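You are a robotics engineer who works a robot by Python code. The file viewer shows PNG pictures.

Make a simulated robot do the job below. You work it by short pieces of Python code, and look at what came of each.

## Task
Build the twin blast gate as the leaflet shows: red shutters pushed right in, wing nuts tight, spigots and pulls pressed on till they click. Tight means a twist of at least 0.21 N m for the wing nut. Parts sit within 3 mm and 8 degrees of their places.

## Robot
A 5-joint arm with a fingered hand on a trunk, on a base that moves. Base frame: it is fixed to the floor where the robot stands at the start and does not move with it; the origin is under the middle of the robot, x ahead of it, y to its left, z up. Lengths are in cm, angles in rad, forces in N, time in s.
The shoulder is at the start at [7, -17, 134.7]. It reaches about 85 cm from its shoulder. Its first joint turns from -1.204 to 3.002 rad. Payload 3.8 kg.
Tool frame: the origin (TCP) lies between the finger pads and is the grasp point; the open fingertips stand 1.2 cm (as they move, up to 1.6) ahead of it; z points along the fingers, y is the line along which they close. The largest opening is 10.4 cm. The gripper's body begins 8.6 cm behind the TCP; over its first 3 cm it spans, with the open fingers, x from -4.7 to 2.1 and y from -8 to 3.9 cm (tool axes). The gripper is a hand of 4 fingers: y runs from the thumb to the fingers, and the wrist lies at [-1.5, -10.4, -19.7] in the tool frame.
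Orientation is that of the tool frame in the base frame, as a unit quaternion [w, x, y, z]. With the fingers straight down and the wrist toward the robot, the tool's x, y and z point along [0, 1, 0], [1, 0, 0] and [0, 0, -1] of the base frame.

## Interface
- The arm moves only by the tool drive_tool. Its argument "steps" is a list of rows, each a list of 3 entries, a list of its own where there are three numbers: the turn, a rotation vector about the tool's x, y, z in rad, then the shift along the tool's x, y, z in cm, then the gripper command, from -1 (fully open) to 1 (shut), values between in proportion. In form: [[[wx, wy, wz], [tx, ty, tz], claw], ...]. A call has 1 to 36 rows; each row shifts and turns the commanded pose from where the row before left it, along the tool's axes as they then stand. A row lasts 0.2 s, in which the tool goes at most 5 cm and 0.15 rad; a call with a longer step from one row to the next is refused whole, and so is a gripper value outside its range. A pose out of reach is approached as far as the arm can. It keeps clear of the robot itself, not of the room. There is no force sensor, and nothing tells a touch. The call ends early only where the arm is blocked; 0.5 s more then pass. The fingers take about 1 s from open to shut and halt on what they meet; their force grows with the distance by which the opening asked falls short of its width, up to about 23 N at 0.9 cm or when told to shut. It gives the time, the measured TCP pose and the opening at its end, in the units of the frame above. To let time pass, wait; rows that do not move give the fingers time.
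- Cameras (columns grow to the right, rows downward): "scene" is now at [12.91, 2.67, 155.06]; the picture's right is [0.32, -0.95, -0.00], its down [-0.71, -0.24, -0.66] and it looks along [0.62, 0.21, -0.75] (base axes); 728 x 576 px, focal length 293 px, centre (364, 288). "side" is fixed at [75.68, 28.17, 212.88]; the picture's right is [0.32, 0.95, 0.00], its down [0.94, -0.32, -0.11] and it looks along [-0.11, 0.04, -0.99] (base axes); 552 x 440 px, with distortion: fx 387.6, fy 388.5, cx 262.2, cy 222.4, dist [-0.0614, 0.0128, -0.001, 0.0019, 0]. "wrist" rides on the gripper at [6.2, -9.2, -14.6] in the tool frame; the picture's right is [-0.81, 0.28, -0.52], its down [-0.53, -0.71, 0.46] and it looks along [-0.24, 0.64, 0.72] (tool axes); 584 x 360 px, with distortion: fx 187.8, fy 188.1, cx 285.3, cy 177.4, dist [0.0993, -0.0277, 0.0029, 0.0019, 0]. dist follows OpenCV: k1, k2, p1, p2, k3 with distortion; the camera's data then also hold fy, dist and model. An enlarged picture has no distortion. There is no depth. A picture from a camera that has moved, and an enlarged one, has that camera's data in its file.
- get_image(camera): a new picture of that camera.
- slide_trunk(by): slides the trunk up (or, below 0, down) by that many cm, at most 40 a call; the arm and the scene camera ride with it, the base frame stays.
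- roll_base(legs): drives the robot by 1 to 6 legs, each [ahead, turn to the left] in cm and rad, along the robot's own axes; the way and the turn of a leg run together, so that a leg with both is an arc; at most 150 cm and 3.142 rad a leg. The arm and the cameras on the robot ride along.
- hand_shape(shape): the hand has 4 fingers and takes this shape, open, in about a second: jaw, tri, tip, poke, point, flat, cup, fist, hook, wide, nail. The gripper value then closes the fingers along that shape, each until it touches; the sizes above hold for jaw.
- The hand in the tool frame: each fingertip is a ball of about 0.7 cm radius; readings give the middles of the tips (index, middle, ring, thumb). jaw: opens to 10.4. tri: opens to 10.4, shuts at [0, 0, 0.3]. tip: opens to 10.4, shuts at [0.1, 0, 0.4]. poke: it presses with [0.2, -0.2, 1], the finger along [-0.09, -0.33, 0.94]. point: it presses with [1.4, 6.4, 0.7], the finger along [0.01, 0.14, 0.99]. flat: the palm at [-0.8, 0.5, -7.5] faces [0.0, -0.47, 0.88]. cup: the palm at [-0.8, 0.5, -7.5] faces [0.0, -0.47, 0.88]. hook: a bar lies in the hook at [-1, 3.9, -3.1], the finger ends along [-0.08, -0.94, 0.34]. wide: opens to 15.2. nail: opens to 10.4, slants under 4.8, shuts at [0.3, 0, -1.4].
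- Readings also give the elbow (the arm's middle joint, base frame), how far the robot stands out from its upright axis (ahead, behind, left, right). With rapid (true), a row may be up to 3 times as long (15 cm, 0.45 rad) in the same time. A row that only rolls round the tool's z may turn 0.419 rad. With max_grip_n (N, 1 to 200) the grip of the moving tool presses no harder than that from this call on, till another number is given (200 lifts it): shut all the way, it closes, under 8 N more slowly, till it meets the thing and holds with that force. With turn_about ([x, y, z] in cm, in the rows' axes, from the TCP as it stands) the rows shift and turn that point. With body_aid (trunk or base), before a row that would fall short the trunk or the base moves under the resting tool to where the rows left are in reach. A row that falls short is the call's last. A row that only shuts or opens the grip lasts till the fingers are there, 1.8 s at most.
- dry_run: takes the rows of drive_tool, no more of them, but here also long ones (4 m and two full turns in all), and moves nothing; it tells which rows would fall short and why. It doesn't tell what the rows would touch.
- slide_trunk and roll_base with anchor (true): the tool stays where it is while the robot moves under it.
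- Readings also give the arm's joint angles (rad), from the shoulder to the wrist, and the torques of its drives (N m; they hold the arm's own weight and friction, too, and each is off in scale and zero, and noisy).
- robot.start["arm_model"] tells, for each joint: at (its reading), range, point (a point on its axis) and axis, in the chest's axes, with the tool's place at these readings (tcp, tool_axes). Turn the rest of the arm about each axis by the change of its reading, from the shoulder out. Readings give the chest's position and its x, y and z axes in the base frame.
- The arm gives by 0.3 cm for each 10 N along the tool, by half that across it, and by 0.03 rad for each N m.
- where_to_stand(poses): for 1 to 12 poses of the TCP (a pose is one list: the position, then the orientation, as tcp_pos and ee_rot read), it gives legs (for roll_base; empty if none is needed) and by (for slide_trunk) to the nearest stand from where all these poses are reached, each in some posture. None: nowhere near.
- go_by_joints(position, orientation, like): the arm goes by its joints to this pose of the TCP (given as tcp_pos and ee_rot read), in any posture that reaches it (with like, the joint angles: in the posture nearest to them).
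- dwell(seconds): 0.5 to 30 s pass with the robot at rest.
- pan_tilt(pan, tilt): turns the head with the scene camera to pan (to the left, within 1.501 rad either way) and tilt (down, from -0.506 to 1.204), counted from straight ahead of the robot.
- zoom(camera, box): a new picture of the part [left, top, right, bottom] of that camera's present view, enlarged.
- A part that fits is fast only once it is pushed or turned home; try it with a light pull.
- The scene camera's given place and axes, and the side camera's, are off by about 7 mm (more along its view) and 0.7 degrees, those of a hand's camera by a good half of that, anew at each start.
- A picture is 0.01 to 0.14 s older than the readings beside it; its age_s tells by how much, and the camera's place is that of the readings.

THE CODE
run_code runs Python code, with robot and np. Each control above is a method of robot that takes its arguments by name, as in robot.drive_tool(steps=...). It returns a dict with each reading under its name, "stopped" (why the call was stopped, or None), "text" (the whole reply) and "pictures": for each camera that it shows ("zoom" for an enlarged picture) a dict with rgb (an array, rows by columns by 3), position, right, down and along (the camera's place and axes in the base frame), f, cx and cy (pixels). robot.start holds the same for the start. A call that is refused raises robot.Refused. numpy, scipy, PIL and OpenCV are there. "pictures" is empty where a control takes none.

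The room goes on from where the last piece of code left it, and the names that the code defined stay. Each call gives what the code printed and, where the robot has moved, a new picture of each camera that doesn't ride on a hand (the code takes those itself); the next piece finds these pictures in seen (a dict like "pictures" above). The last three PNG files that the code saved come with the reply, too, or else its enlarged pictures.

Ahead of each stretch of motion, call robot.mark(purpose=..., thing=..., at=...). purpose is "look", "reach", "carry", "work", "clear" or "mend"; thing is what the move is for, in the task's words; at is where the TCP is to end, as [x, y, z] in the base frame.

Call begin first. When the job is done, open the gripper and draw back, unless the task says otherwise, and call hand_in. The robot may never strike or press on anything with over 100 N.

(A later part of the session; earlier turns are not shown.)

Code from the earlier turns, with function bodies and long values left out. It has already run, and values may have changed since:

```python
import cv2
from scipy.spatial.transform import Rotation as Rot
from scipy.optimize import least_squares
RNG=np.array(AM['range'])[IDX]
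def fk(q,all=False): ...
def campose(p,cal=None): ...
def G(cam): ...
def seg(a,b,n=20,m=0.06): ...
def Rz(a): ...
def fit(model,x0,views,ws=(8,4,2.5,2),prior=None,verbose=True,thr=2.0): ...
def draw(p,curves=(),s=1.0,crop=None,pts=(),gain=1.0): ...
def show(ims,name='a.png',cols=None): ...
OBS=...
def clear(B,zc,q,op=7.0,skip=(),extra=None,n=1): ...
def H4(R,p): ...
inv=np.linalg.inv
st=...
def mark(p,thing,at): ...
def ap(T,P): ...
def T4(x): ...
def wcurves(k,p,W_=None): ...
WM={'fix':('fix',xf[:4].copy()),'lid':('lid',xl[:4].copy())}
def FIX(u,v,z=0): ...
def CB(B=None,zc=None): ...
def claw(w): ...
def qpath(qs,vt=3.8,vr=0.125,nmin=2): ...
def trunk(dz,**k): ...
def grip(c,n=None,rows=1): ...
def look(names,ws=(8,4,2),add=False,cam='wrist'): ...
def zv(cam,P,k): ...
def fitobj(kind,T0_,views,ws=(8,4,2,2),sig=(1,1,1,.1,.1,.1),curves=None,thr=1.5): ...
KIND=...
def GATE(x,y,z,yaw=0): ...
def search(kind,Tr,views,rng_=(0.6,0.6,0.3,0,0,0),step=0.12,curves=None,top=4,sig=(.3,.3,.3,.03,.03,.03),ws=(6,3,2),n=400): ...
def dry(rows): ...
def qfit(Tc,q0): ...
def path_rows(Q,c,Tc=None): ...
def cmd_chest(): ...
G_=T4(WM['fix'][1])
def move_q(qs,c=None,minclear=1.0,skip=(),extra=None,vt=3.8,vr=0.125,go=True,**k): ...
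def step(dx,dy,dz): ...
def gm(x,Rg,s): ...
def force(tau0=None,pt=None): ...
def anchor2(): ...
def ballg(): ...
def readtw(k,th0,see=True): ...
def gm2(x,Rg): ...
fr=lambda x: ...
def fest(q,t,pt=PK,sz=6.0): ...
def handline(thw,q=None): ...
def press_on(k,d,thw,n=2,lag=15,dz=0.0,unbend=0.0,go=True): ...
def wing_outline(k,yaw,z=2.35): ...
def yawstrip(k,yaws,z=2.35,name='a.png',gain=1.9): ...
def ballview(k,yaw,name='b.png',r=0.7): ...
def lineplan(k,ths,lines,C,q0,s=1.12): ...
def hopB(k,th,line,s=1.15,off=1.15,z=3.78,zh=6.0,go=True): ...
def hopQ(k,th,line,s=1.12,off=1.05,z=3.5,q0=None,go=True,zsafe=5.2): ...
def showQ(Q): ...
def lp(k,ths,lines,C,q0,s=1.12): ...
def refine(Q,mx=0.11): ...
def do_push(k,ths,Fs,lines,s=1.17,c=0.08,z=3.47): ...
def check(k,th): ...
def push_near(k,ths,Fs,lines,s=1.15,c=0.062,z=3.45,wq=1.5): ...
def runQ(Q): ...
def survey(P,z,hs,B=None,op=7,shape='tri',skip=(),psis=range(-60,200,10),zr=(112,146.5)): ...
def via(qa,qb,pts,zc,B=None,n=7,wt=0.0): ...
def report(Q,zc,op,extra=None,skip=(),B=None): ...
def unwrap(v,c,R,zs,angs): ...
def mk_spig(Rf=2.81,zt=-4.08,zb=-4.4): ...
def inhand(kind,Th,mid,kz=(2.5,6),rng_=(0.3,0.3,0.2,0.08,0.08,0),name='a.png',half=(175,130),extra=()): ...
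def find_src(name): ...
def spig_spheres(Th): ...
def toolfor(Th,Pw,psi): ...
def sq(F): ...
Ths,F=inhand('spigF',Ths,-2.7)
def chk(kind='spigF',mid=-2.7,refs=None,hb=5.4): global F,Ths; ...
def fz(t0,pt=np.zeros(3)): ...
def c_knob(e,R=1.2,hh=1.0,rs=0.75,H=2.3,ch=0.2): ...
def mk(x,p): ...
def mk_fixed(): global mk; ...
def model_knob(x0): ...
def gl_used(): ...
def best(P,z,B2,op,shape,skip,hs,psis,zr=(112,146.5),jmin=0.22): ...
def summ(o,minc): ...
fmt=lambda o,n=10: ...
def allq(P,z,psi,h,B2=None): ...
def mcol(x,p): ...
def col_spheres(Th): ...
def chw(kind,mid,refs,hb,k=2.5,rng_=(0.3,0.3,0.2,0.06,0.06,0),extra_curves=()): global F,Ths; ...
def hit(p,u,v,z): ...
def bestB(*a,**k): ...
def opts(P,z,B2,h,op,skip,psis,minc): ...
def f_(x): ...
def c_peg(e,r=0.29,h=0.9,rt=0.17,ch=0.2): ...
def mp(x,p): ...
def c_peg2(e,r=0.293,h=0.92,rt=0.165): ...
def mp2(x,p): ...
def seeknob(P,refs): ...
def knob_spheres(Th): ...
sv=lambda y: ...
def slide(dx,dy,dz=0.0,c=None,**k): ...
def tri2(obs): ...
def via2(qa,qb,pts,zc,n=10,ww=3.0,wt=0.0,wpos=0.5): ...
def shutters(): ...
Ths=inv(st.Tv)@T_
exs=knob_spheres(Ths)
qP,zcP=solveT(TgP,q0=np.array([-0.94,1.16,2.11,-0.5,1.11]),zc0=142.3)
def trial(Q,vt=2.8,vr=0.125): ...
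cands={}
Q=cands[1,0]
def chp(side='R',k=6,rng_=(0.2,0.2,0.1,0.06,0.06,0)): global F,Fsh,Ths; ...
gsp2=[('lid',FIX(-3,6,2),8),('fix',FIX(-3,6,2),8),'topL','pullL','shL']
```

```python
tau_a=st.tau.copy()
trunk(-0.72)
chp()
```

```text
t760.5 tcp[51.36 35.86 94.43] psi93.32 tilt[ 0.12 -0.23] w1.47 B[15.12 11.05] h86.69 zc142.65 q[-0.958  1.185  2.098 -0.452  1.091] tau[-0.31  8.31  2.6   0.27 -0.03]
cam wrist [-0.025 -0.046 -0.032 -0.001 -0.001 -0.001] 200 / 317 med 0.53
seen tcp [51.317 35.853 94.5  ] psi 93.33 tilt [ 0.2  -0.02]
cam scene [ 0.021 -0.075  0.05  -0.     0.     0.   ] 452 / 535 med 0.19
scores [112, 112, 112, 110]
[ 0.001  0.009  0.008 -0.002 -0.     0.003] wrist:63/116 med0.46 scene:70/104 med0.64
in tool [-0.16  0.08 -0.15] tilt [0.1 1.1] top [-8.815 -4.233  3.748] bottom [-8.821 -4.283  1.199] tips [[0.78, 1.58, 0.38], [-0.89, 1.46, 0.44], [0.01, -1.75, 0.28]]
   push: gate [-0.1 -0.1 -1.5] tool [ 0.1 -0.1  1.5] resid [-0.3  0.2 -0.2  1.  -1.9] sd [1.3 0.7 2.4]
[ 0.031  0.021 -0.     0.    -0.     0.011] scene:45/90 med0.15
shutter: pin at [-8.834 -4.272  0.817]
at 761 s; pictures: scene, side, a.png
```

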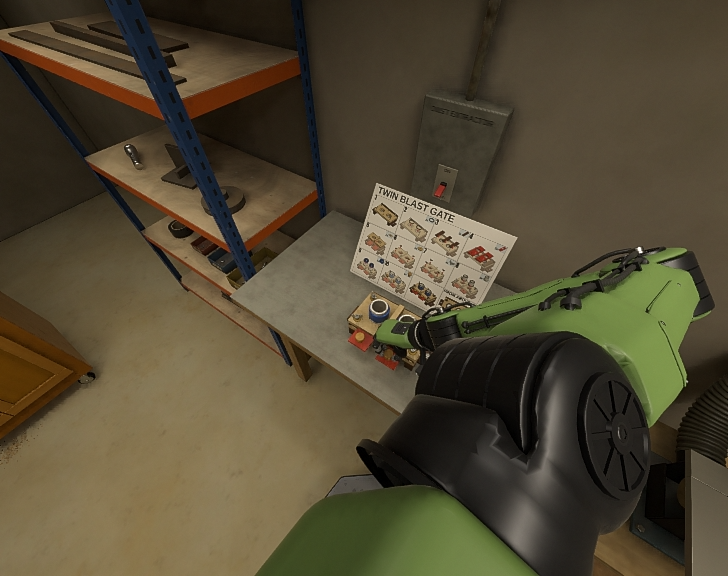

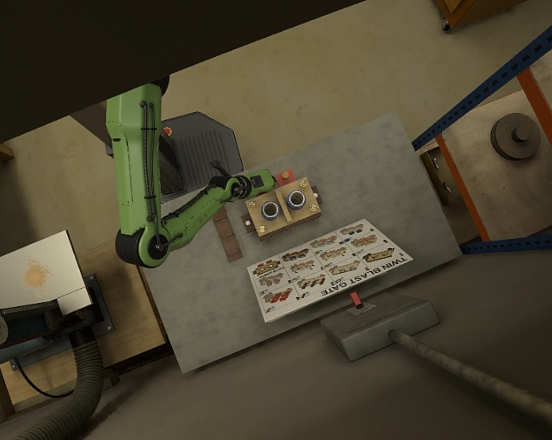

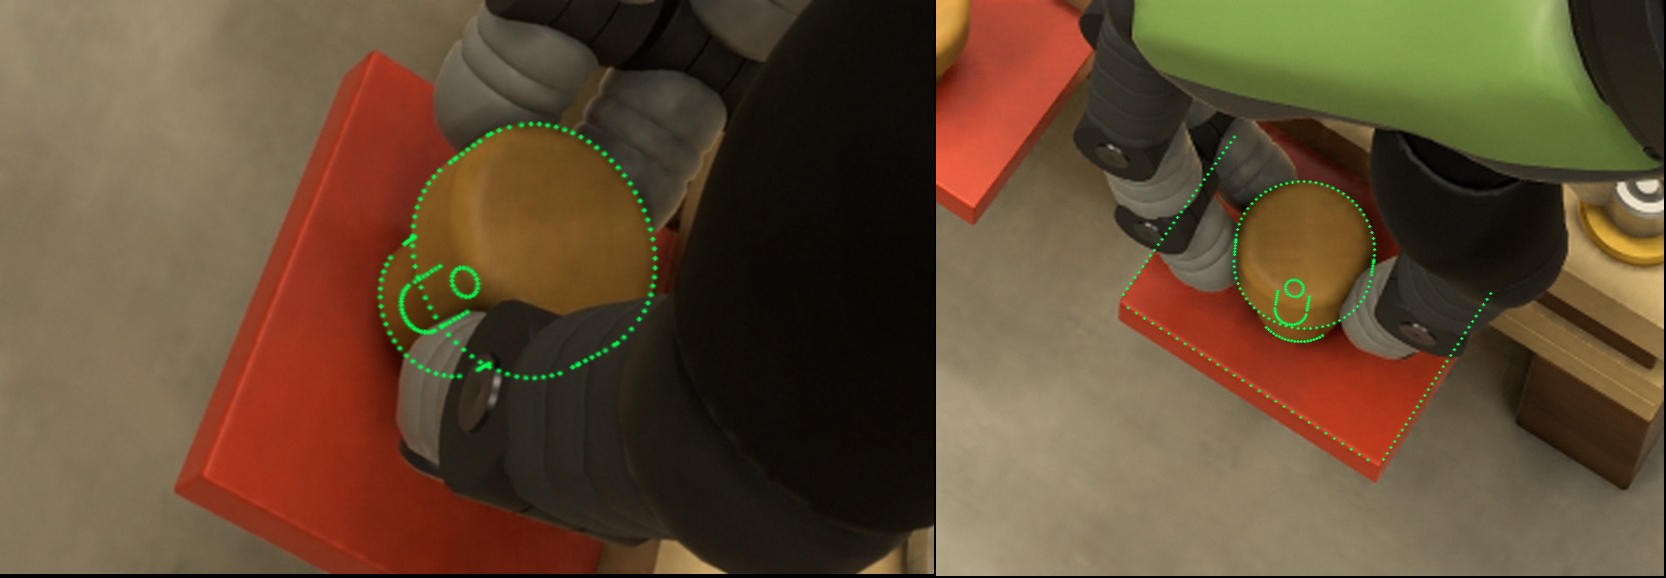

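```python
mark('work','press the second wooden pull onto the right pin till it clicks',st.T[:3,3]-[0,0,0.5])
tau_a=st.tau.copy()
trunk(-1.15)
chp(rng_=(0.2,0.2,0.25,0.05,0.05,0)); fz(tau_a)
```

```text
t761.4 tcp[51.21 35.7  93.11] psi93.32 tilt[ 0.   -0.11] w1.47 B[15.04 10.95] h86.69 zc141.43 q[-0.958  1.182  2.1   -0.454  1.089] tau[0.59 8.47 2.72 0.15 0.05]
cam wrist [-0.115 -0.184  0.058  0.002 -0.001  0.001] 158 / 261 med 0.45
seen tcp [51.243 35.798 93.248] psi 93.33 tilt [0.09 0.01]
cam scene [ 0.012 -0.099  0.108 -0.     0.     0.   ] 451 / 525 med 0.2
scores [36, 30, 30, 29]
[ 0.023 -0.001  0.046  0.011  0.001  0.004] wrist:25/116 med0.86 scene:35/104 med1.04
in tool [-0.31  0.24 -0.58] tilt [0.4 1.8] top [-8.749 -4.116  2.923] bottom [-8.766 -4.196  0.374] tips [[0.81, 1.33, 0.28], [-0.87, 1.36, 0.34], [0.07, -1.29, 0.19]]
   push: gate [ 0.6  0.9 -0.5] tool [-0.6  0.9  0.5] resid [ 0.2 -0.4  0.1 -0.2  0.1] sd [1.3 0.7 2.3]
[-0.039 -0.058  0.001  0.167  0.001 -0.004] scene:35/90 med0.65
shutter: pin at [-8.904 -4.223  0.829]
   change of push (gate) [0.7 0.8 1.1]
at 761 s; pictures: scene, side, a.png
```

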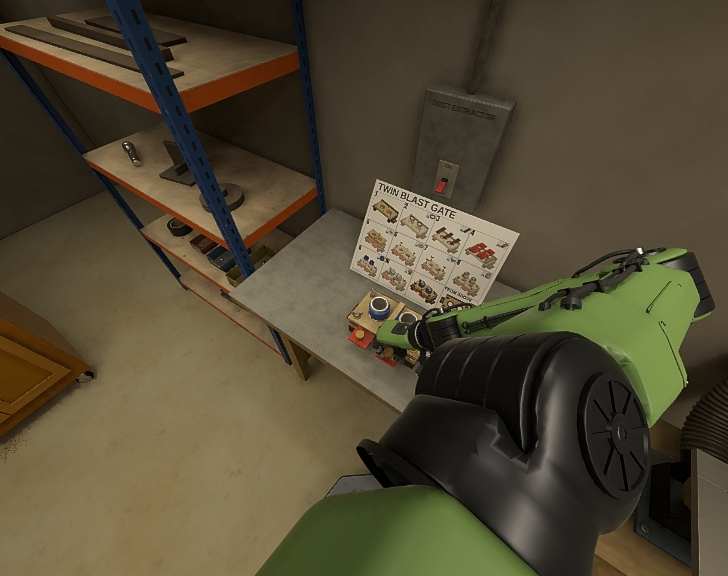

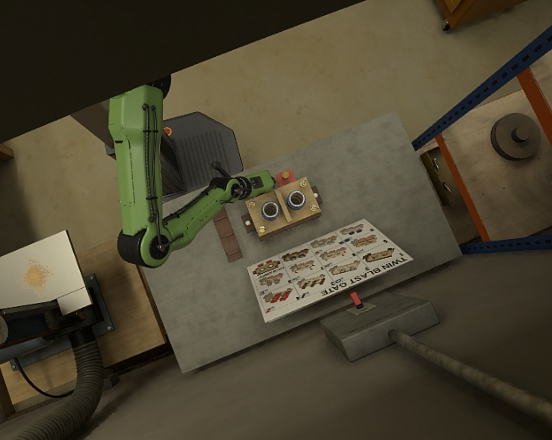

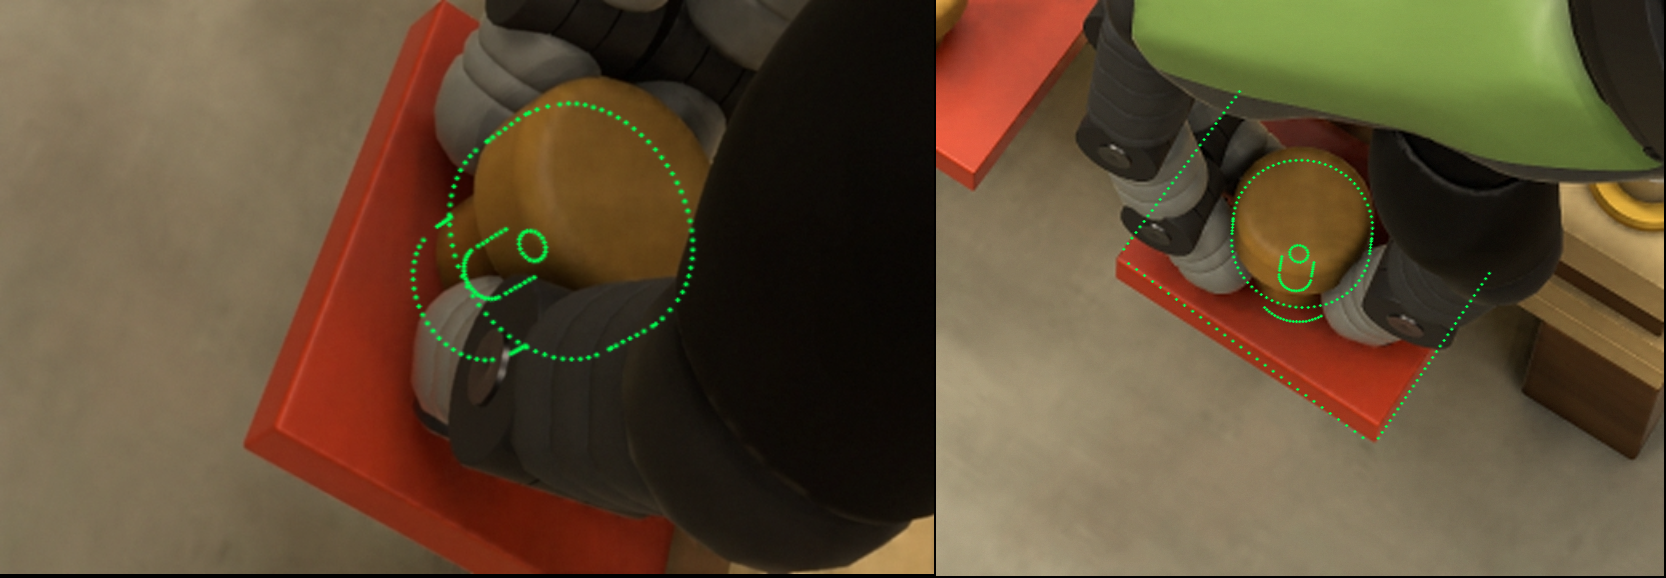

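```python
Ths=inv(st.Tv)@GATE(-8.85,-4.25,3.43,0)
chp(rng_=(0.15,0.15,0.15,0.03,0.03,0))
vs=[zv('scene',FIX(-8.85,-4.25,2),14)]
Tk,Ck=fitobj('knob',GATE(*F[:3,3],0),vs,ws=(3,2),sig=(.3,.3,.3,.003,.003,.003)); print((inv(G_)@Tk)[:3,3])
```

```text
cam wrist [-0.114 -0.183  0.068  0.002 -0.001  0.001] 161 / 264 med 0.47
seen tcp [51.251 35.802 93.241] psi 93.32 tilt [0.08 0.  ]
cam scene [ 0.013 -0.1    0.111 -0.     0.     0.   ] 451 / 526 med 0.21
scores [105, 104, 104, 103]
[ 0.003  0.002 -0.001 -0.001  0.001 -0.001] wrist:55/116 med0.69 scene:80/104 med0.46
in tool [-0.24  0.23 -1.2 ] tilt [0.2 0.5] top [-8.808 -4.126  3.534] bottom [-8.817 -4.149  0.984] tips [[0.81, 1.33, 0.28], [-0.87, 1.36, 0.34], [0.07, -1.29, 0.19]]
   push: gate [ 0.6  0.9 -0.5] tool [-0.6  0.9  0.5] resid [ 0.2 -0.4  0.1 -0.2  0.1] sd [1.3 0.7 2.3]
[0.097 0.059 0.    0.    0.001 0.002] scene:40/90 med0.15
shutter: pin at [-8.766 -4.162  0.825]
[-0.016 -0.013  0.06  -0.008  0.003 -0.   ] scene:83/104 med0.32
[-8.824 -4.139  3.594]
at 761 s; pictures: a.png
```

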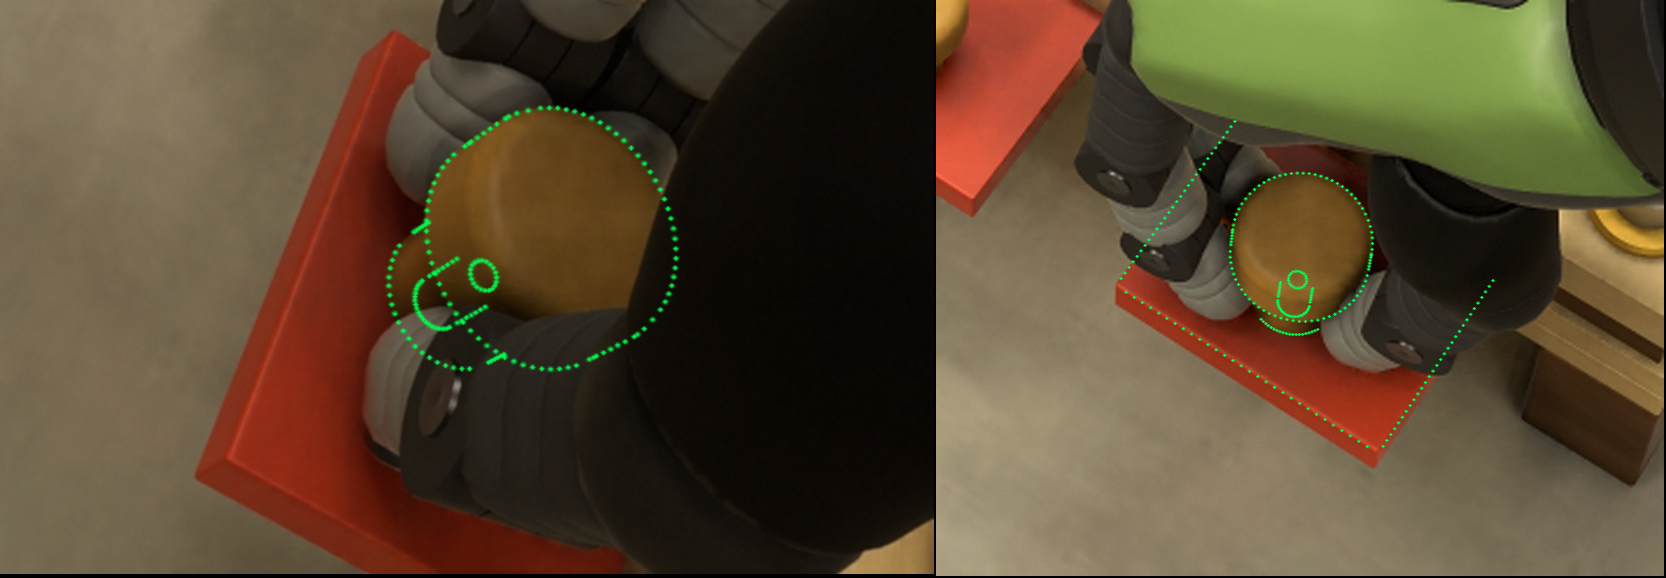

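```python
Cs0=KIND['shf'](np.array([-20,-10,20.])); print([ (c[0].round(2).tolist(),c[-1].round(2).tolist()) for c in Cs0])
v2=zv('wrist',FIX(-9.6,-4.4,0.8),4); 
show([cv2.resize(draw(v2,gain=1.8),None,fx=2,fy=2,interpolation=cv2.INTER_CUBIC)])
```

```text
[([-6.47, -2.79, 0.0], [-10.33, -2.79, 0.0]), ([-10.5, -2.57, 0.0], [-10.5, 2.57, 0.0]), ([-10.33, 2.79, 0.0], [-6.47, 2.79, 0.0])]
at 761 s; pictures: a.png
```

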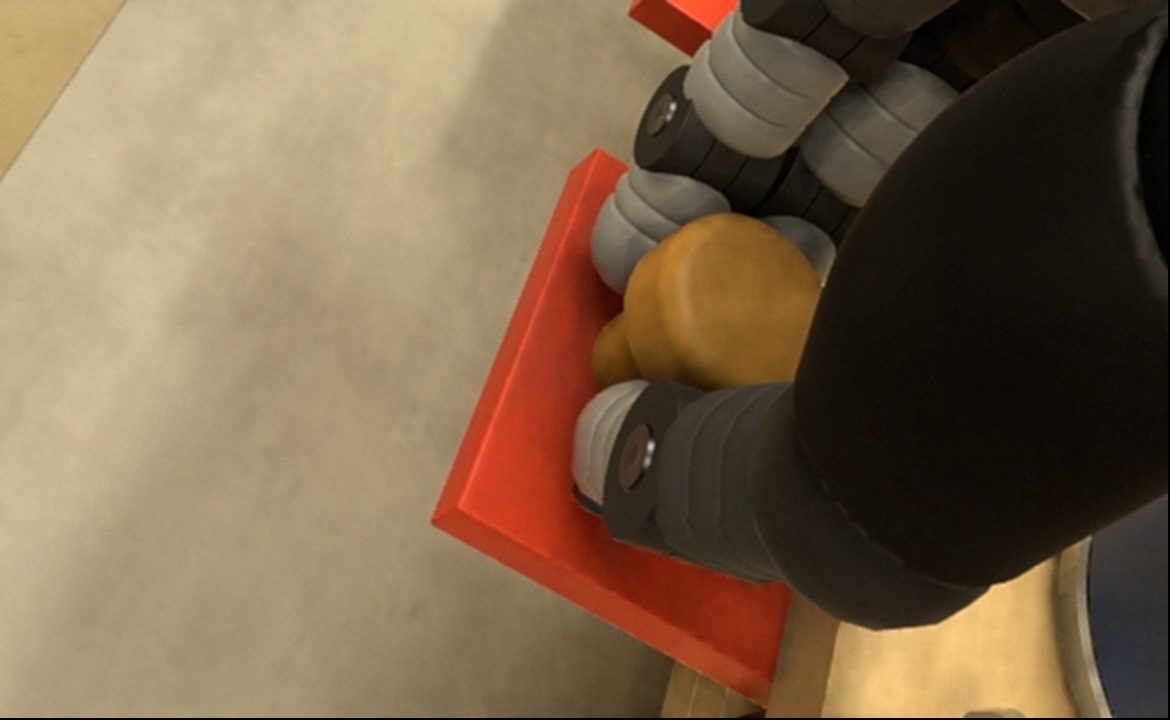

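```python
def c_sho(e,t=0.8):
    sy=1 if e[1]>0 else -1; w=2.79
    return [seg([-10.35,-sy*w,0],[-9.0,-sy*w,0],10),seg([-10.5,-2.6,-t],[-10.5,2.6,-t],30),seg([-10.35,sy*w,-t],[-6.5,sy*w,-t],24),seg([-10.5,-sy*w,-0.12],[-10.5,-sy*w,-t+0.12],6)]
# thickness from the left shutter in the scene view
vL=zv('scene',FIX(-8.8,4.5,0.8),14); TL_=T4(WM['shL'][1])
def msh(x,p):
    T=TL_@H4(Rz(x[3]),[x[0],x[1],0]); e=ap(inv(T),campose(p)[0]); return [ap(T,c) for c in c_sho(e,x[2])[1:2]+KIND['shf'](e)]
x=fit(msh,[0,0,0.8,0],[vL],ws=(6,3,2)); tsh=x[2]
KIND['sho']=lambda e:c_sho(e,tsh)
def gap():
    global Fsh
    v2=zv('wrist',FIX(-9.3,-4.4,1.2),4); v=zv('wrist',ap(st.Tv@Ths,[0,0,-1.2]),6)
    Ts_,Cs=fitobj('sho',GATE(0.0,-4.3,0.85,0),[v2],ws=(12,6,3,2),sig=(.3,.3,.3,.002,.004,.02)); 
    Tk,Ck=fitobj('knob',st.Tv@Ths,[v],ws=(6,3,2),sig=(.3,.3,.3,.03,.03,.03))
    D=inv(Ts_)@Tk; Fsh=inv(G_)@Ts_; print('shutter pin (gate)',ap(Fsh,[-8.8,0,0]),'pull bottom on shutter',ap(D,[0,0,-2.55])-[-8.8,0,0],'tilt',np.degrees(D[:2,2]).round(1),'in tool',ap(inv(st.Tv),Tk[:3,3]))
    show([cv2.resize(draw(v2,list(Cs[0])+list(Ck[0]),gain=1.6),None,fx=1.6,fy=1.6)],'b.png')
gap()
```

```text
[ 0.01   0.002  0.744 -0.   ] scene:117/120 med0.10
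[ 0.042  0.114 -0.24  -0.001  0.015 -0.011] wrist:64/70 med0.11
[-0.006  0.012 -0.014 -0.003 -0.001 -0.002] wrist:63/116 med0.19
shutter pin (gate) [-8.756 -4.09   0.745] pull bottom on shutter [-0.068 -0.055  0.225] tilt [-0.7  0.6] in tool [-0.232  0.242 -1.183]
at 761 s; pictures: b.png
```

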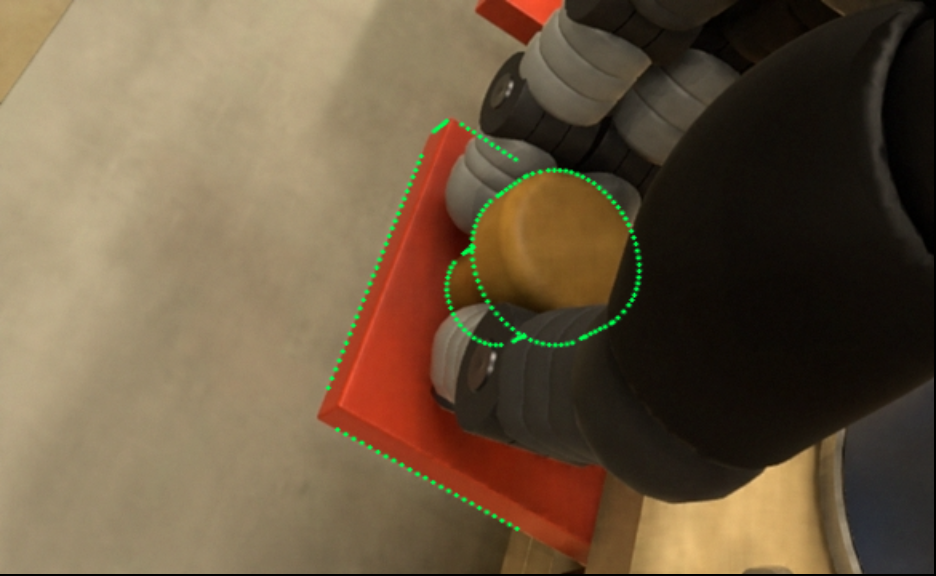

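```python
mark('work','push the right red shutter right in',st.T[:3,3]+G_[:3,:3]@[0.25,0,0])
tau_a=st.tau.copy()
slide(0.28,0,-0.05,max_grip_n=4)
look([('lid',FIX(-5,-7,2.1),2.0),('topR',FIX(0,-4.2,6),2.5),('fix',FIX(-5,-8,0),1.6)]); force(pt=np.zeros(3)); fz(tau_a); print(st.tips[[0,1,3]].tolist())
gap()
```

```text
dq [-0.003  0.011 -0.008  0.008  0.009] 0.0 (np.float64(0.0), array([-0.18, -0.02,  0.09]))
t762.3 tcp[51.66 35.75 93.14] psi93.32 tilt[ 0.12 -0.23] w1.49 B[15.04 10.94] h86.69 zc141.44 q[-0.96   1.19   2.093 -0.447  1.098] tau[ 0.91 10.01  1.85 -0.01  0.  ]
cam wrist [-0.094 -0.076  0.034  0.    -0.001  0.001] 153 / 272 med 0.49
seen tcp [51.435 35.816 93.25 ] psi 93.38 tilt [ 0.15 -0.23]
   push: gate [ 2.2  2.  -0.4] tool [-2.2  2.   0.4] resid [-0.6  1.  -0.4  0.5  0. ] sd [1.3 0.7 2.4]
   change of push (gate) [ 1.7  1.2 -0.1]
[[0.81, 1.33, 0.28], [-0.87, 1.36, 0.34], [0.18, -1.37, 0.27]]
[ 0.016  0.044 -0.181 -0.     0.023 -0.013] wrist:66/70 med0.09
[-0.197 -0.091  0.1    0.009  0.006  0.012] wrist:68/116 med0.27
shutter pin (gate) [-8.781 -4.144  0.871] pull bottom on shutter [-0.07  -0.078  0.222] tilt [-0.7  0.2] in tool [-0.043  0.137 -1.298]
at 762 s; pictures: scene, side, b.png
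```

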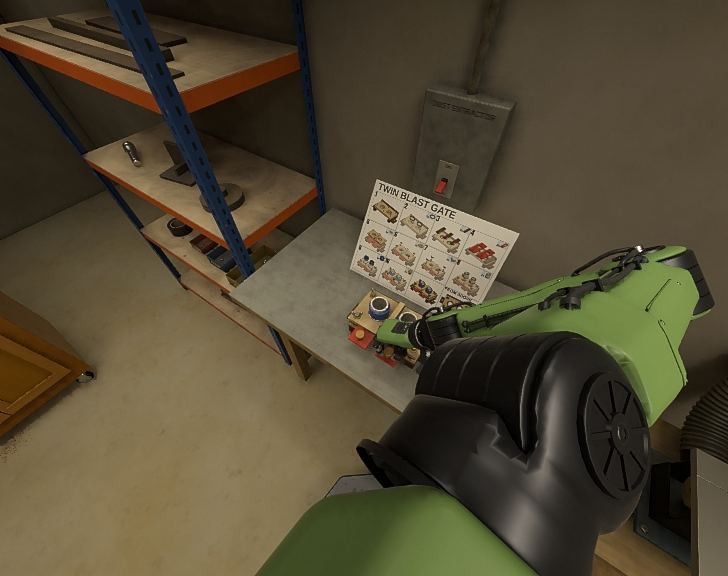

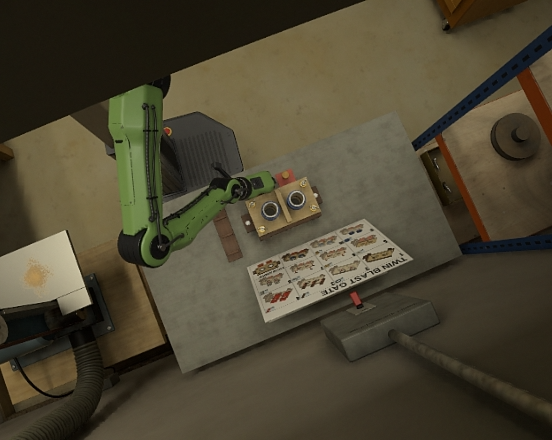

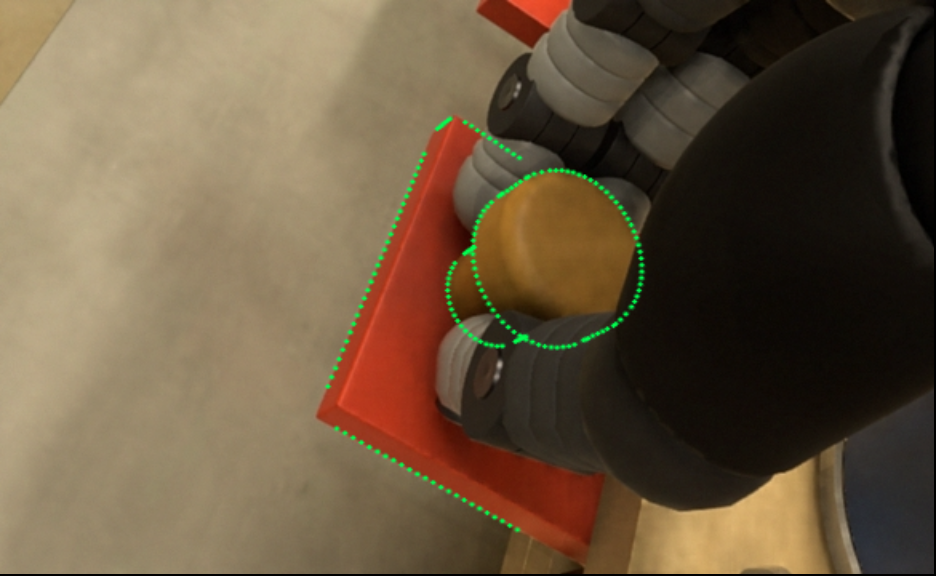

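```python
mark('work','check the second wooden pull with a light pull',st.T[:3,3]+[0,0,0.3])
Ths=H4(Ths[:3,:3],[-0.15,0.15,-1.2])
slide(-0.2,0,0.0,max_grip_n=2.5)
tau_a=st.tau.copy()
trunk(0.3)
look([('lid',FIX(-5,-7,2.1),2.0),('topR',FIX(0,-4.2,6),2.5),('fix',FIX(-5,-8,0),1.6)]); force(pt=np.zeros(3)); fz(tau_a); print(st.tips[[0,1,3]].tolist())
Ths=H4(Ths[:3,:3],[-0.15,0.15,-1.05])
gap()
```

```text
dq [ 0.003 -0.012  0.005 -0.005 -0.01 ] -0.0 (np.float64(0.0), array([ 0.21,  0.02, -0.12]))
t763.2 tcp[51.52 35.74 93.09] psi92.86 tilt[ 0.23 -0.22] w1.38 B[15.08 10.95] h86.69 zc141.44 q[-0.956  1.178  2.098 -0.457  1.093] tau[0.44 8.83 3.55 0.34 0.05]
t763.8 tcp[51.54 35.71 93.18] psi92.86 tilt[ 0.12 -0.34] w1.32 B[15.05 10.94] h86.69 zc141.6 q[-0.96   1.185  2.1   -0.459  1.1  ] tau[0.33 9.8  3.61 0.25 0.13]
cam wrist [ 0.031 -0.094 -0.128  0.    -0.     0.   ] 153 / 268 med 0.56
seen tcp [51.416 35.773 93.366] psi 92.78 tilt [ 0.09 -0.32]
   push: gate [ 0.6 -1.1  4.6] tool [-0.6 -1.2 -4.6] resid [-0.4  1.  -0.1 -0.3  1.3] sd [1.3 0.7 2.3]
   change of push (gate) [ 0.6 -0.9  2.4]
[[0.87, 1.49, 0.41], [-0.82, 1.32, 0.44], [0.04, -1.53, 0.35]]
[-0.062  0.022 -0.056 -0.001  0.013 -0.015] wrist:64/70 med0.11
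[-0.268 -0.075  0.336 -0.068 -0.044  0.024] wrist:52/116 med0.69
shutter pin (gate) [-8.86  -4.148  0.906] pull bottom on shutter [-0.034 -0.373  0.403] tilt [-3.2  4.6] in tool [ 0.116  0.073 -1.387]
at 764 s; pictures: scene, side, b.png
```

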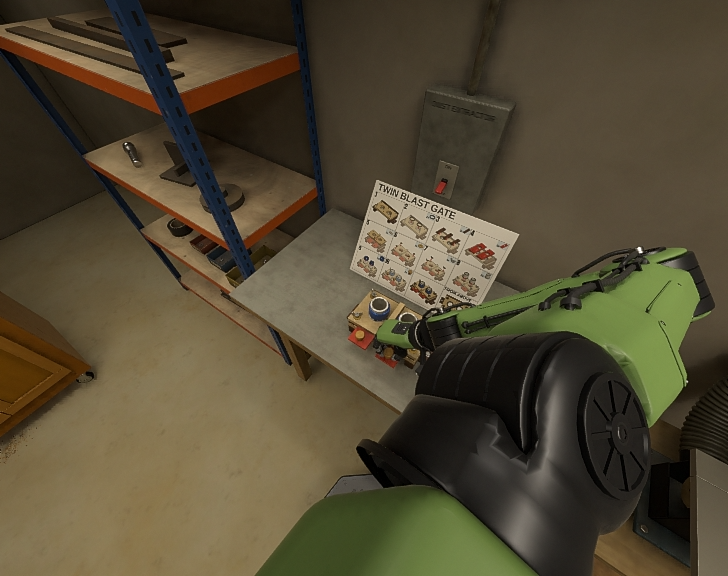

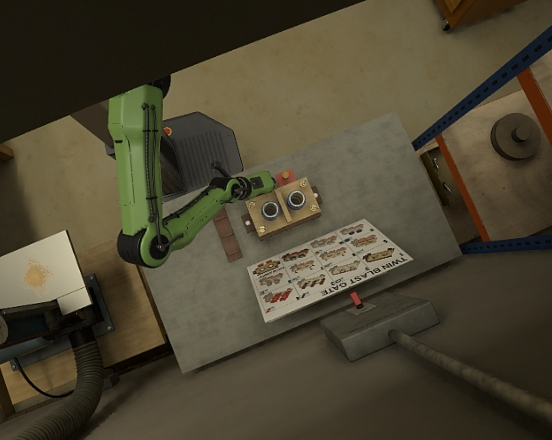

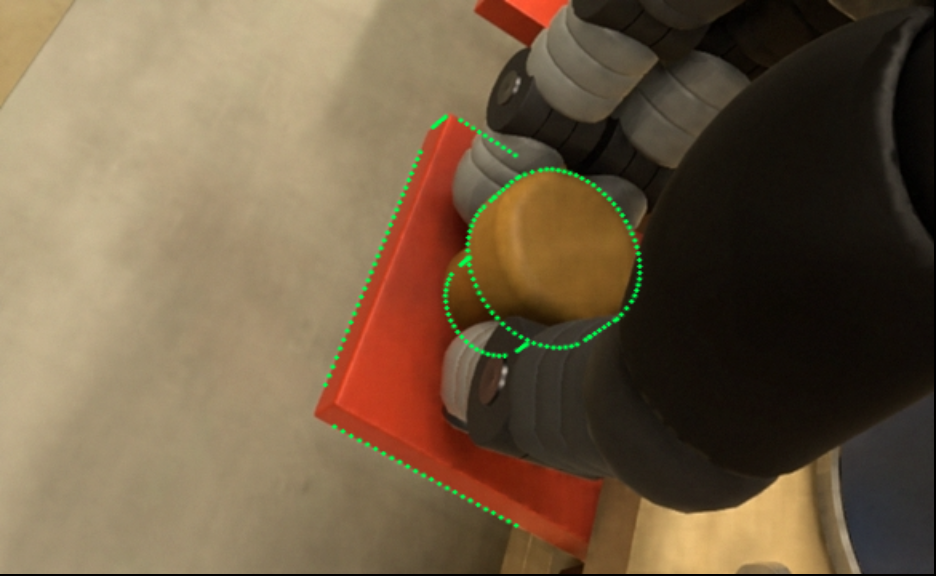

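```python
v=zv('wrist',ap(st.Tv@Ths,[0,0,-1.2]),6)
T_,C=search('knob',st.Tv@H4(Ths[:3,:3],[-0.02,0.02,-1.15]),[v],(0.2,0.2,0.2,0.01,0.01,0),sig=(.3,.3,.3,.01,.01,.01)); Ths=inv(st.Tv)@T_
gap()
```

```text
scores [66, 65, 65, 65]
[-0.002 -0.006  0.006  0.001  0.    -0.001] wrist:77/116 med0.21
[-0.06   0.024 -0.059 -0.001  0.013 -0.015] wrist:64/70 med0.09
[ 0.013  0.019 -0.037  0.001 -0.001 -0.011] wrist:72/116 med0.20
shutter pin (gate) [-8.859 -4.146  0.903] pull bottom on shutter [-0.028 -0.011  0.105] tilt [-0.1 -0.2] in tool [-0.025  0.226 -1.097]
at 764 s; pictures: b.png
```

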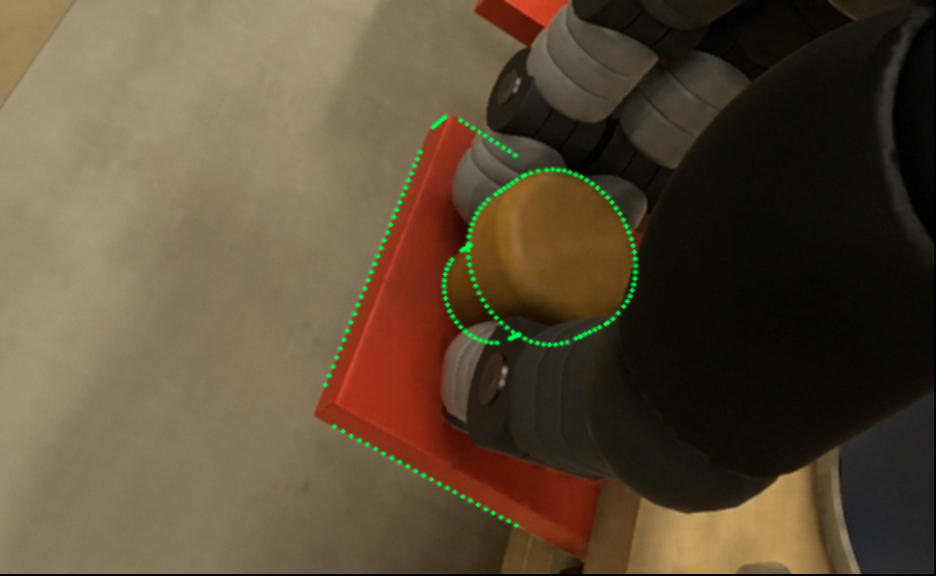

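```python
mark('clear','second wooden pull on the right pin',st.T[:3,3]+[0,0,6.5])
grip(claw(4.4),200,rows=2)
trunk(148.0-st.zc)
WM['pullR']=('knob',np.r_[FIX(-8.8,-4.15,3.44),0]); OBS['pullR']=(FIX(-8.8,-4.15,2.1),np.array([1.2,1.2,1.3]),None); OBS.pop('pinR',None)
look(gsp2,cam='scene')
vs=[zv('scene',FIX(-8.8,-4.2,1.5),14)]
T_,C=fitobj('shf',GATE(0.0,-4.3,0.825,-0.012),vs,ws=(6,3,2),sig=(.3,.3,.002,.0002,.0002,.03)); Fg=inv(G_)@T_; print('shR',Fg[:3,3],'pin',ap(Fg,[-8.8,0,0]))
Tk,Ck=fitobj('knob',GATE(*ap(Fg,[-8.8,0,2.6]),0),vs,ws=(6,3,2),sig=(.3,.3,.01,.003,.003,.003)); print('pull',(inv(G_)@Tk)[:3,3])
show([draw(vs[0],list(C[0])+list(Ck[0]),gain=1.3),draw(G('wrist'),gain=1.3)])
```

```text
t765.4 tcp[51.52 35.77 93.39] psi92.86 tilt[ 0.12 -0.34] w4.28 B[15.02 10.89] h86.69 zc141.6 q[-0.96   1.189  2.101 -0.461  1.101] tau[-0.12  8.41  3.01  0.24  0.09]
tips [[0.82, 2.92, 0.35], [-0.91, 2.98, 0.39], [-2.48, -0.7, -5.63], [0.01, -3.01, 0.28]]
t766.8 tcp[51.41 35.68 99.81] psi92.75 tilt[ 0.12 -0.23] w4.33 B[15.15 11.  ] h86.69 zc148.14 q[-0.958  1.18   2.101 -0.459  1.094] tau[0.42 9.67 3.09 0.21 0.12]
cam scene [ 0.032 -0.042 -0.032  0.     0.     0.   ] 455 / 553 med 0.17
[-0.052  0.022  0.     0.     0.     0.002] scene:72/90 med0.14
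shR [-0.051 -4.277  0.825] pin [-8.851 -4.19   0.825]
[-0.112 -0.04   0.255  0.    -0.001  0.   ] scene:103/104 med0.20
pull [-8.963 -4.231  3.68 ]
at 767 s; pictures: scene, side, a.png
```

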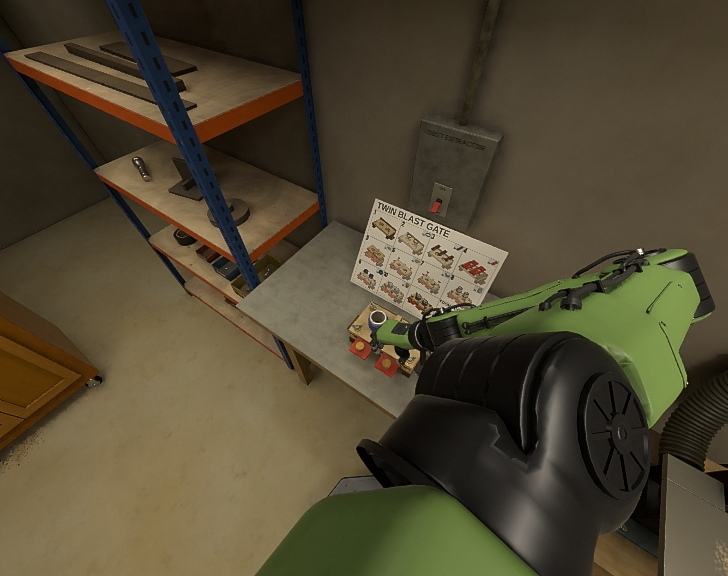

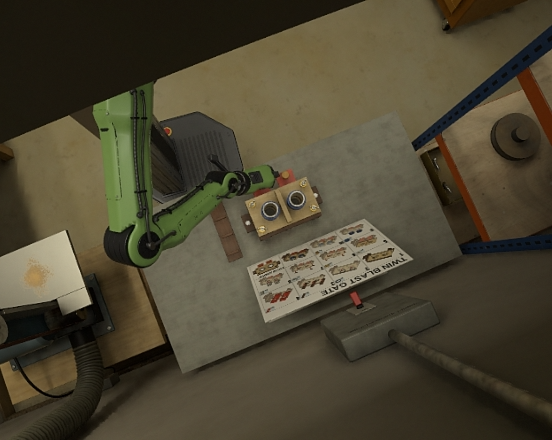

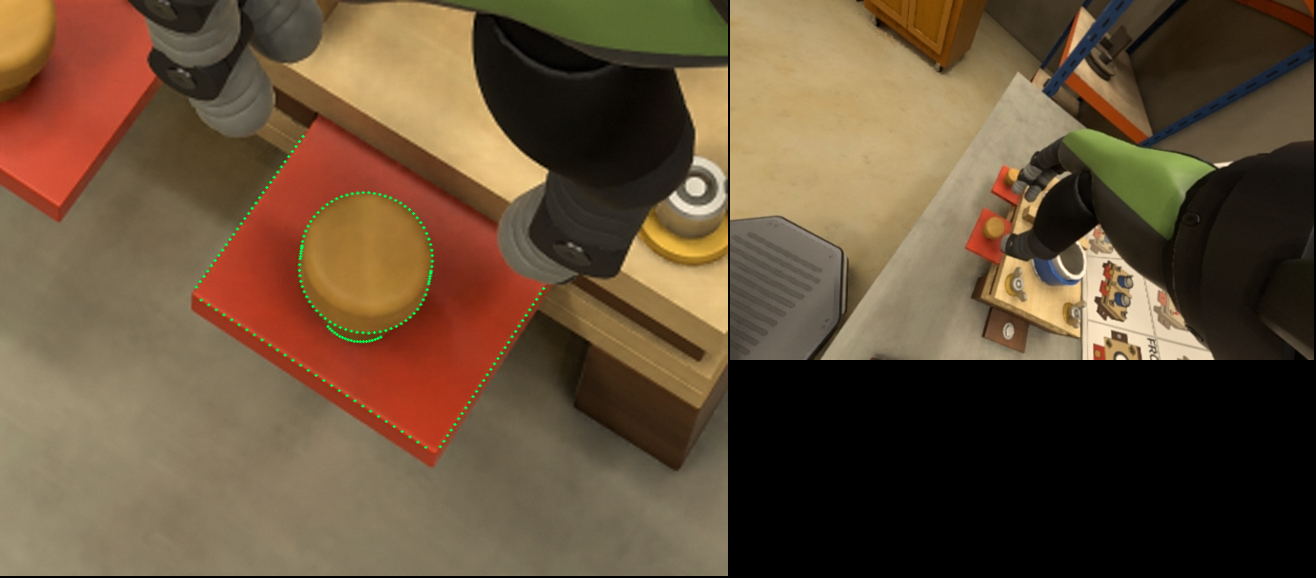

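```python
C_=CB()
for Pt in ([42,26,106],[40,24,106],[44,22,104],[42,30,108]):
    s=least_squares(lambda q:np.r_[((C_@fk(q))[:3,3]-Pt),(q-st.q)*2.0],st.q,bounds=(RNG[:,0]+0.15,RNG[:,1]-0.12)); q_=s.x
    Q=np.linspace(st.q,q_,6)[1:]; print(Pt,q_.round(2)); report(Q,st.zc,9)
```

```text
[42, 26, 106] [-1.    0.77  2.39 -0.9   1.09]
[ 50.  34. 100.] psi 88 tilt 2 (4.5, 'pullR') | [ 48.  33. 100.] psi 83 tilt 3 (4.0, 'pullR') | [ 46.  31. 100.] psi 78 tilt 5 (4.6, 'pullR') | [ 44.  30. 100.] psi 74 tilt 8 (5.6, 'pullR') | [ 42.  29. 101.] psi 70 tilt 10 (7.0, 'pullR') | 
[40, 24, 106] [-1.    0.62  2.39 -0.96  1.09]
[49. 34. 99.] psi 86 tilt 2 (3.9, 'pullR') | [47. 32. 99.] psi 80 tilt 5 (3.4, 'pullR') | [45. 30. 99.] psi 73 tilt 8 (4.1, 'pullR') | [43. 28. 99.] psi 67 tilt 10 (5.7, 'pullR') | [ 41.  27. 100.] psi 61 tilt 14 (7.9, 'pullR') | 
[44, 22, 104] [-1.    0.7   2.39 -1.19  1.05]
[51. 33. 99.] psi 86 tilt 2 (3.6, 'pullR') | [49. 31. 99.] psi 79 tilt 6 (2.8, 'pullR') | [48. 28. 99.] psi 73 tilt 9 (2.8, 'pullR') | [47. 26. 99.] psi 66 tilt 13 (4.8, 'pullR') | [45. 23. 99.] psi 60 tilt 17 (7.5, 'shR') | 
[42, 30, 108] [-1.    1.02  2.39 -0.67  1.12]
[ 49.  35. 100.] psi 91 tilt 2 (5.5, 'pullL') | [ 47.  35. 101.] psi 90 tilt 3 (6.4, 'pullR') | [ 45.  34. 102.] psi 89 tilt 5 (7.7, 'pullR') | [ 43.  34. 103.] psi 87 tilt 7 (8.5, 'sander') | [ 42.  33. 104.] psi 86 tilt 9 (8.5, 'sander') |
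at 767 s; pictures: none, as the robot has not moved
```

```python
q_=np.array([-0.9,0.95,2.38,-0.55,1.1]); Q=np.linspace(st.q,q_,6)[1:]; report(Q,st.zc,10.4)
mark('clear','finished blast gate',(CB()@fk(q_))[:3,3])
move_q(Q,-1,op=10.4,vt=3.0,minclear=2.5)
```

```text
[ 49.  36. 101.] psi 91 tilt 3 (5.5, 'pullL') | [ 46.  37. 102.] psi 90 tilt 7 (7.2, 'pullL') | [ 44.  37. 103.] psi 89 tilt 10 (8.5, 'sander') | [ 42.  38. 105.] psi 87 tilt 14 (8.5, 'sander') | [ 40.  38. 106.] psi 86 tilt 17 (8.5, 'sander') | 
rows 7 off 0.03 share 0.4 clear 4.9 pullL
t768.5 tcp[ 39.55  38.09 106.34] psi86.56 tilt[14.78  9.23] w10.25 B[15.14 11.03] h86.69 zc148.15 q[-0.901  0.946  2.381 -0.552  1.091] tau[-0.97  6.79  4.69  0.52  0.06]
at 769 s; pictures: scene, side
```

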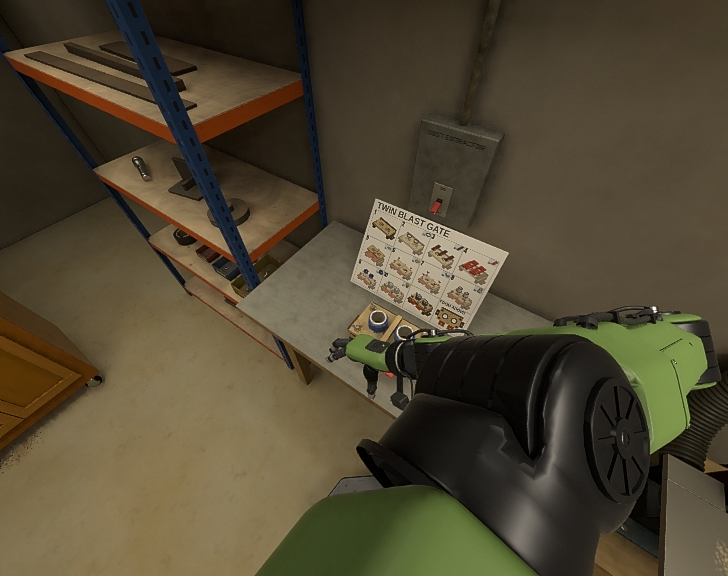

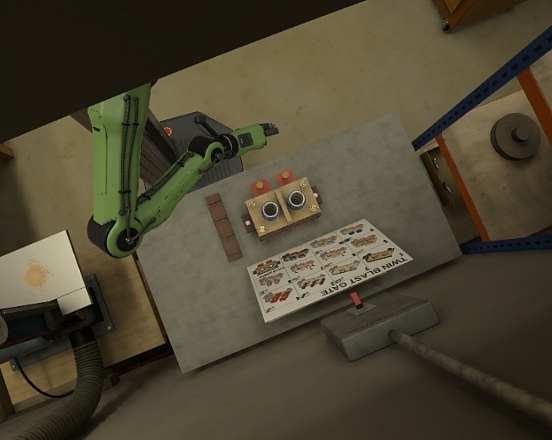

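```python
vA=zv('side',FIX(-2,0,2),5); vB=zv('side',FIX(-8.8,0,1.5),9)
for nm,y in (('L',4.44),('R',-4.3)):
    vs=[zv('side',FIX(-8.5,y,0.8),14)]
    T_,C=fitobj('shf',GATE(0,y,0.828,-0.01),vs,ws=(6,3,2),sig=(.3,.3,.001,.0001,.0001,.03)); Fg=inv(G_)@T_; print('shutter',nm,Fg[:3,3],'yaw',np.degrees(np.arctan2(Fg[1,0],Fg[0,0])).round(1),'pin',ap(Fg,[-8.8,0,0]))
    c0=ap(Fg,[-8.8,0,2.6])
    def mk_(x,p):
        c=FIX(c0[0]+x[0],c0[1]+x[1],c0[2]); return [k+c for k in KIND['knob'](campose(p)[0]-c)]
    fit(mk_,[0,0],vs,ws=(6,3,2))
for nm,y in (('topL',4.37),('topR',-4.325)):
    vs=[zv('side',FIX(0,y,6),12)]
    def mk_(x,p):
        c=FIX(0.04+x[0],y+x[1],6.55); return [k+c for k in KIND['spig'](campose(p)[0]-c)]
    fit(mk_,[0,0],vs,ws=(4,2))
for k,(nm,yw) in enumerate((('FL',121),('BL',58),('FR',120),('BR',65))):
    sx,sy=(-4.2 if nm[0]=='F' else 4.2),(8.7 if nm[1]=='L' else -8.7)
    vs=[zv('side',FIX(sx,sy,3),20)]
    T_,C=fitobj('nut',GATE(sx,sy,2.35,np.radians(yw)),vs,ws=(8,4,2),sig=(.1,.1,.01,.002,.002,.2)); Fg=inv(G_)@T_; print('nut',nm,Fg[:3,3].round(2),'yaw',np.degrees(np.arctan2(Fg[1,0],Fg[0,0])).round(1),'was',yw)
show([cv2.resize(draw(vA,gain=1.3),None,fx=1.7,fy=1.7,interpolation=cv2.INTER_CUBIC),cv2.resize(draw(vB,gain=1.3),None,fx=1.7,fy=1.7,interpolation=cv2.INTER_CUBIC)])
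w_=G('wrist'); show([draw(w_,gain=1.2),draw(zv('scene',[91,48,114],8),gain=1.4)],'b.png')
```

```text
[0.027 0.029 0.    0.    0.    0.001] side:88/90 med0.14
shutter L [0.027 4.468 0.828] yaw -0.5 pin [-8.773  4.55   0.828]
[-0.006 -0.007] side:69/72 med0.23
[-0.058  0.056  0.     0.     0.     0.   ] side:87/90 med0.10
shutter R [-0.057 -4.243  0.828] yaw -0.6 pin [-8.857 -4.156  0.828]
[-0.006 -0.015] side:64/72 med0.25
[0.035 0.003] side:114/120 med0.31
[ 0.042 -0.001] side:107/120 med0.30
[ 0.024  0.001 -0.001  0.019 -0.093  0.012] side:79/129 med0.55
nut FL [-4.21  8.72  2.35] yaw 121.6 was 121
[ 0.015 -0.007 -0.001  0.003 -0.02   0.006] side:69/132 med0.62
nut BL [4.21 8.71 2.35] yaw 58.3 was 58
[ 0.018 -0.01  -0.001  0.015 -0.105  0.003] side:79/131 med0.51
nut FR [-4.2  -8.68  2.35] yaw 120.1 was 120
[ 0.018 -0.012  0.     0.01  -0.084 -0.   ] side:67/132 med0.37
nut BR [ 4.22 -8.69  2.35] yaw 64.9 was 65
at 769 s; pictures: a.png, b.png
```

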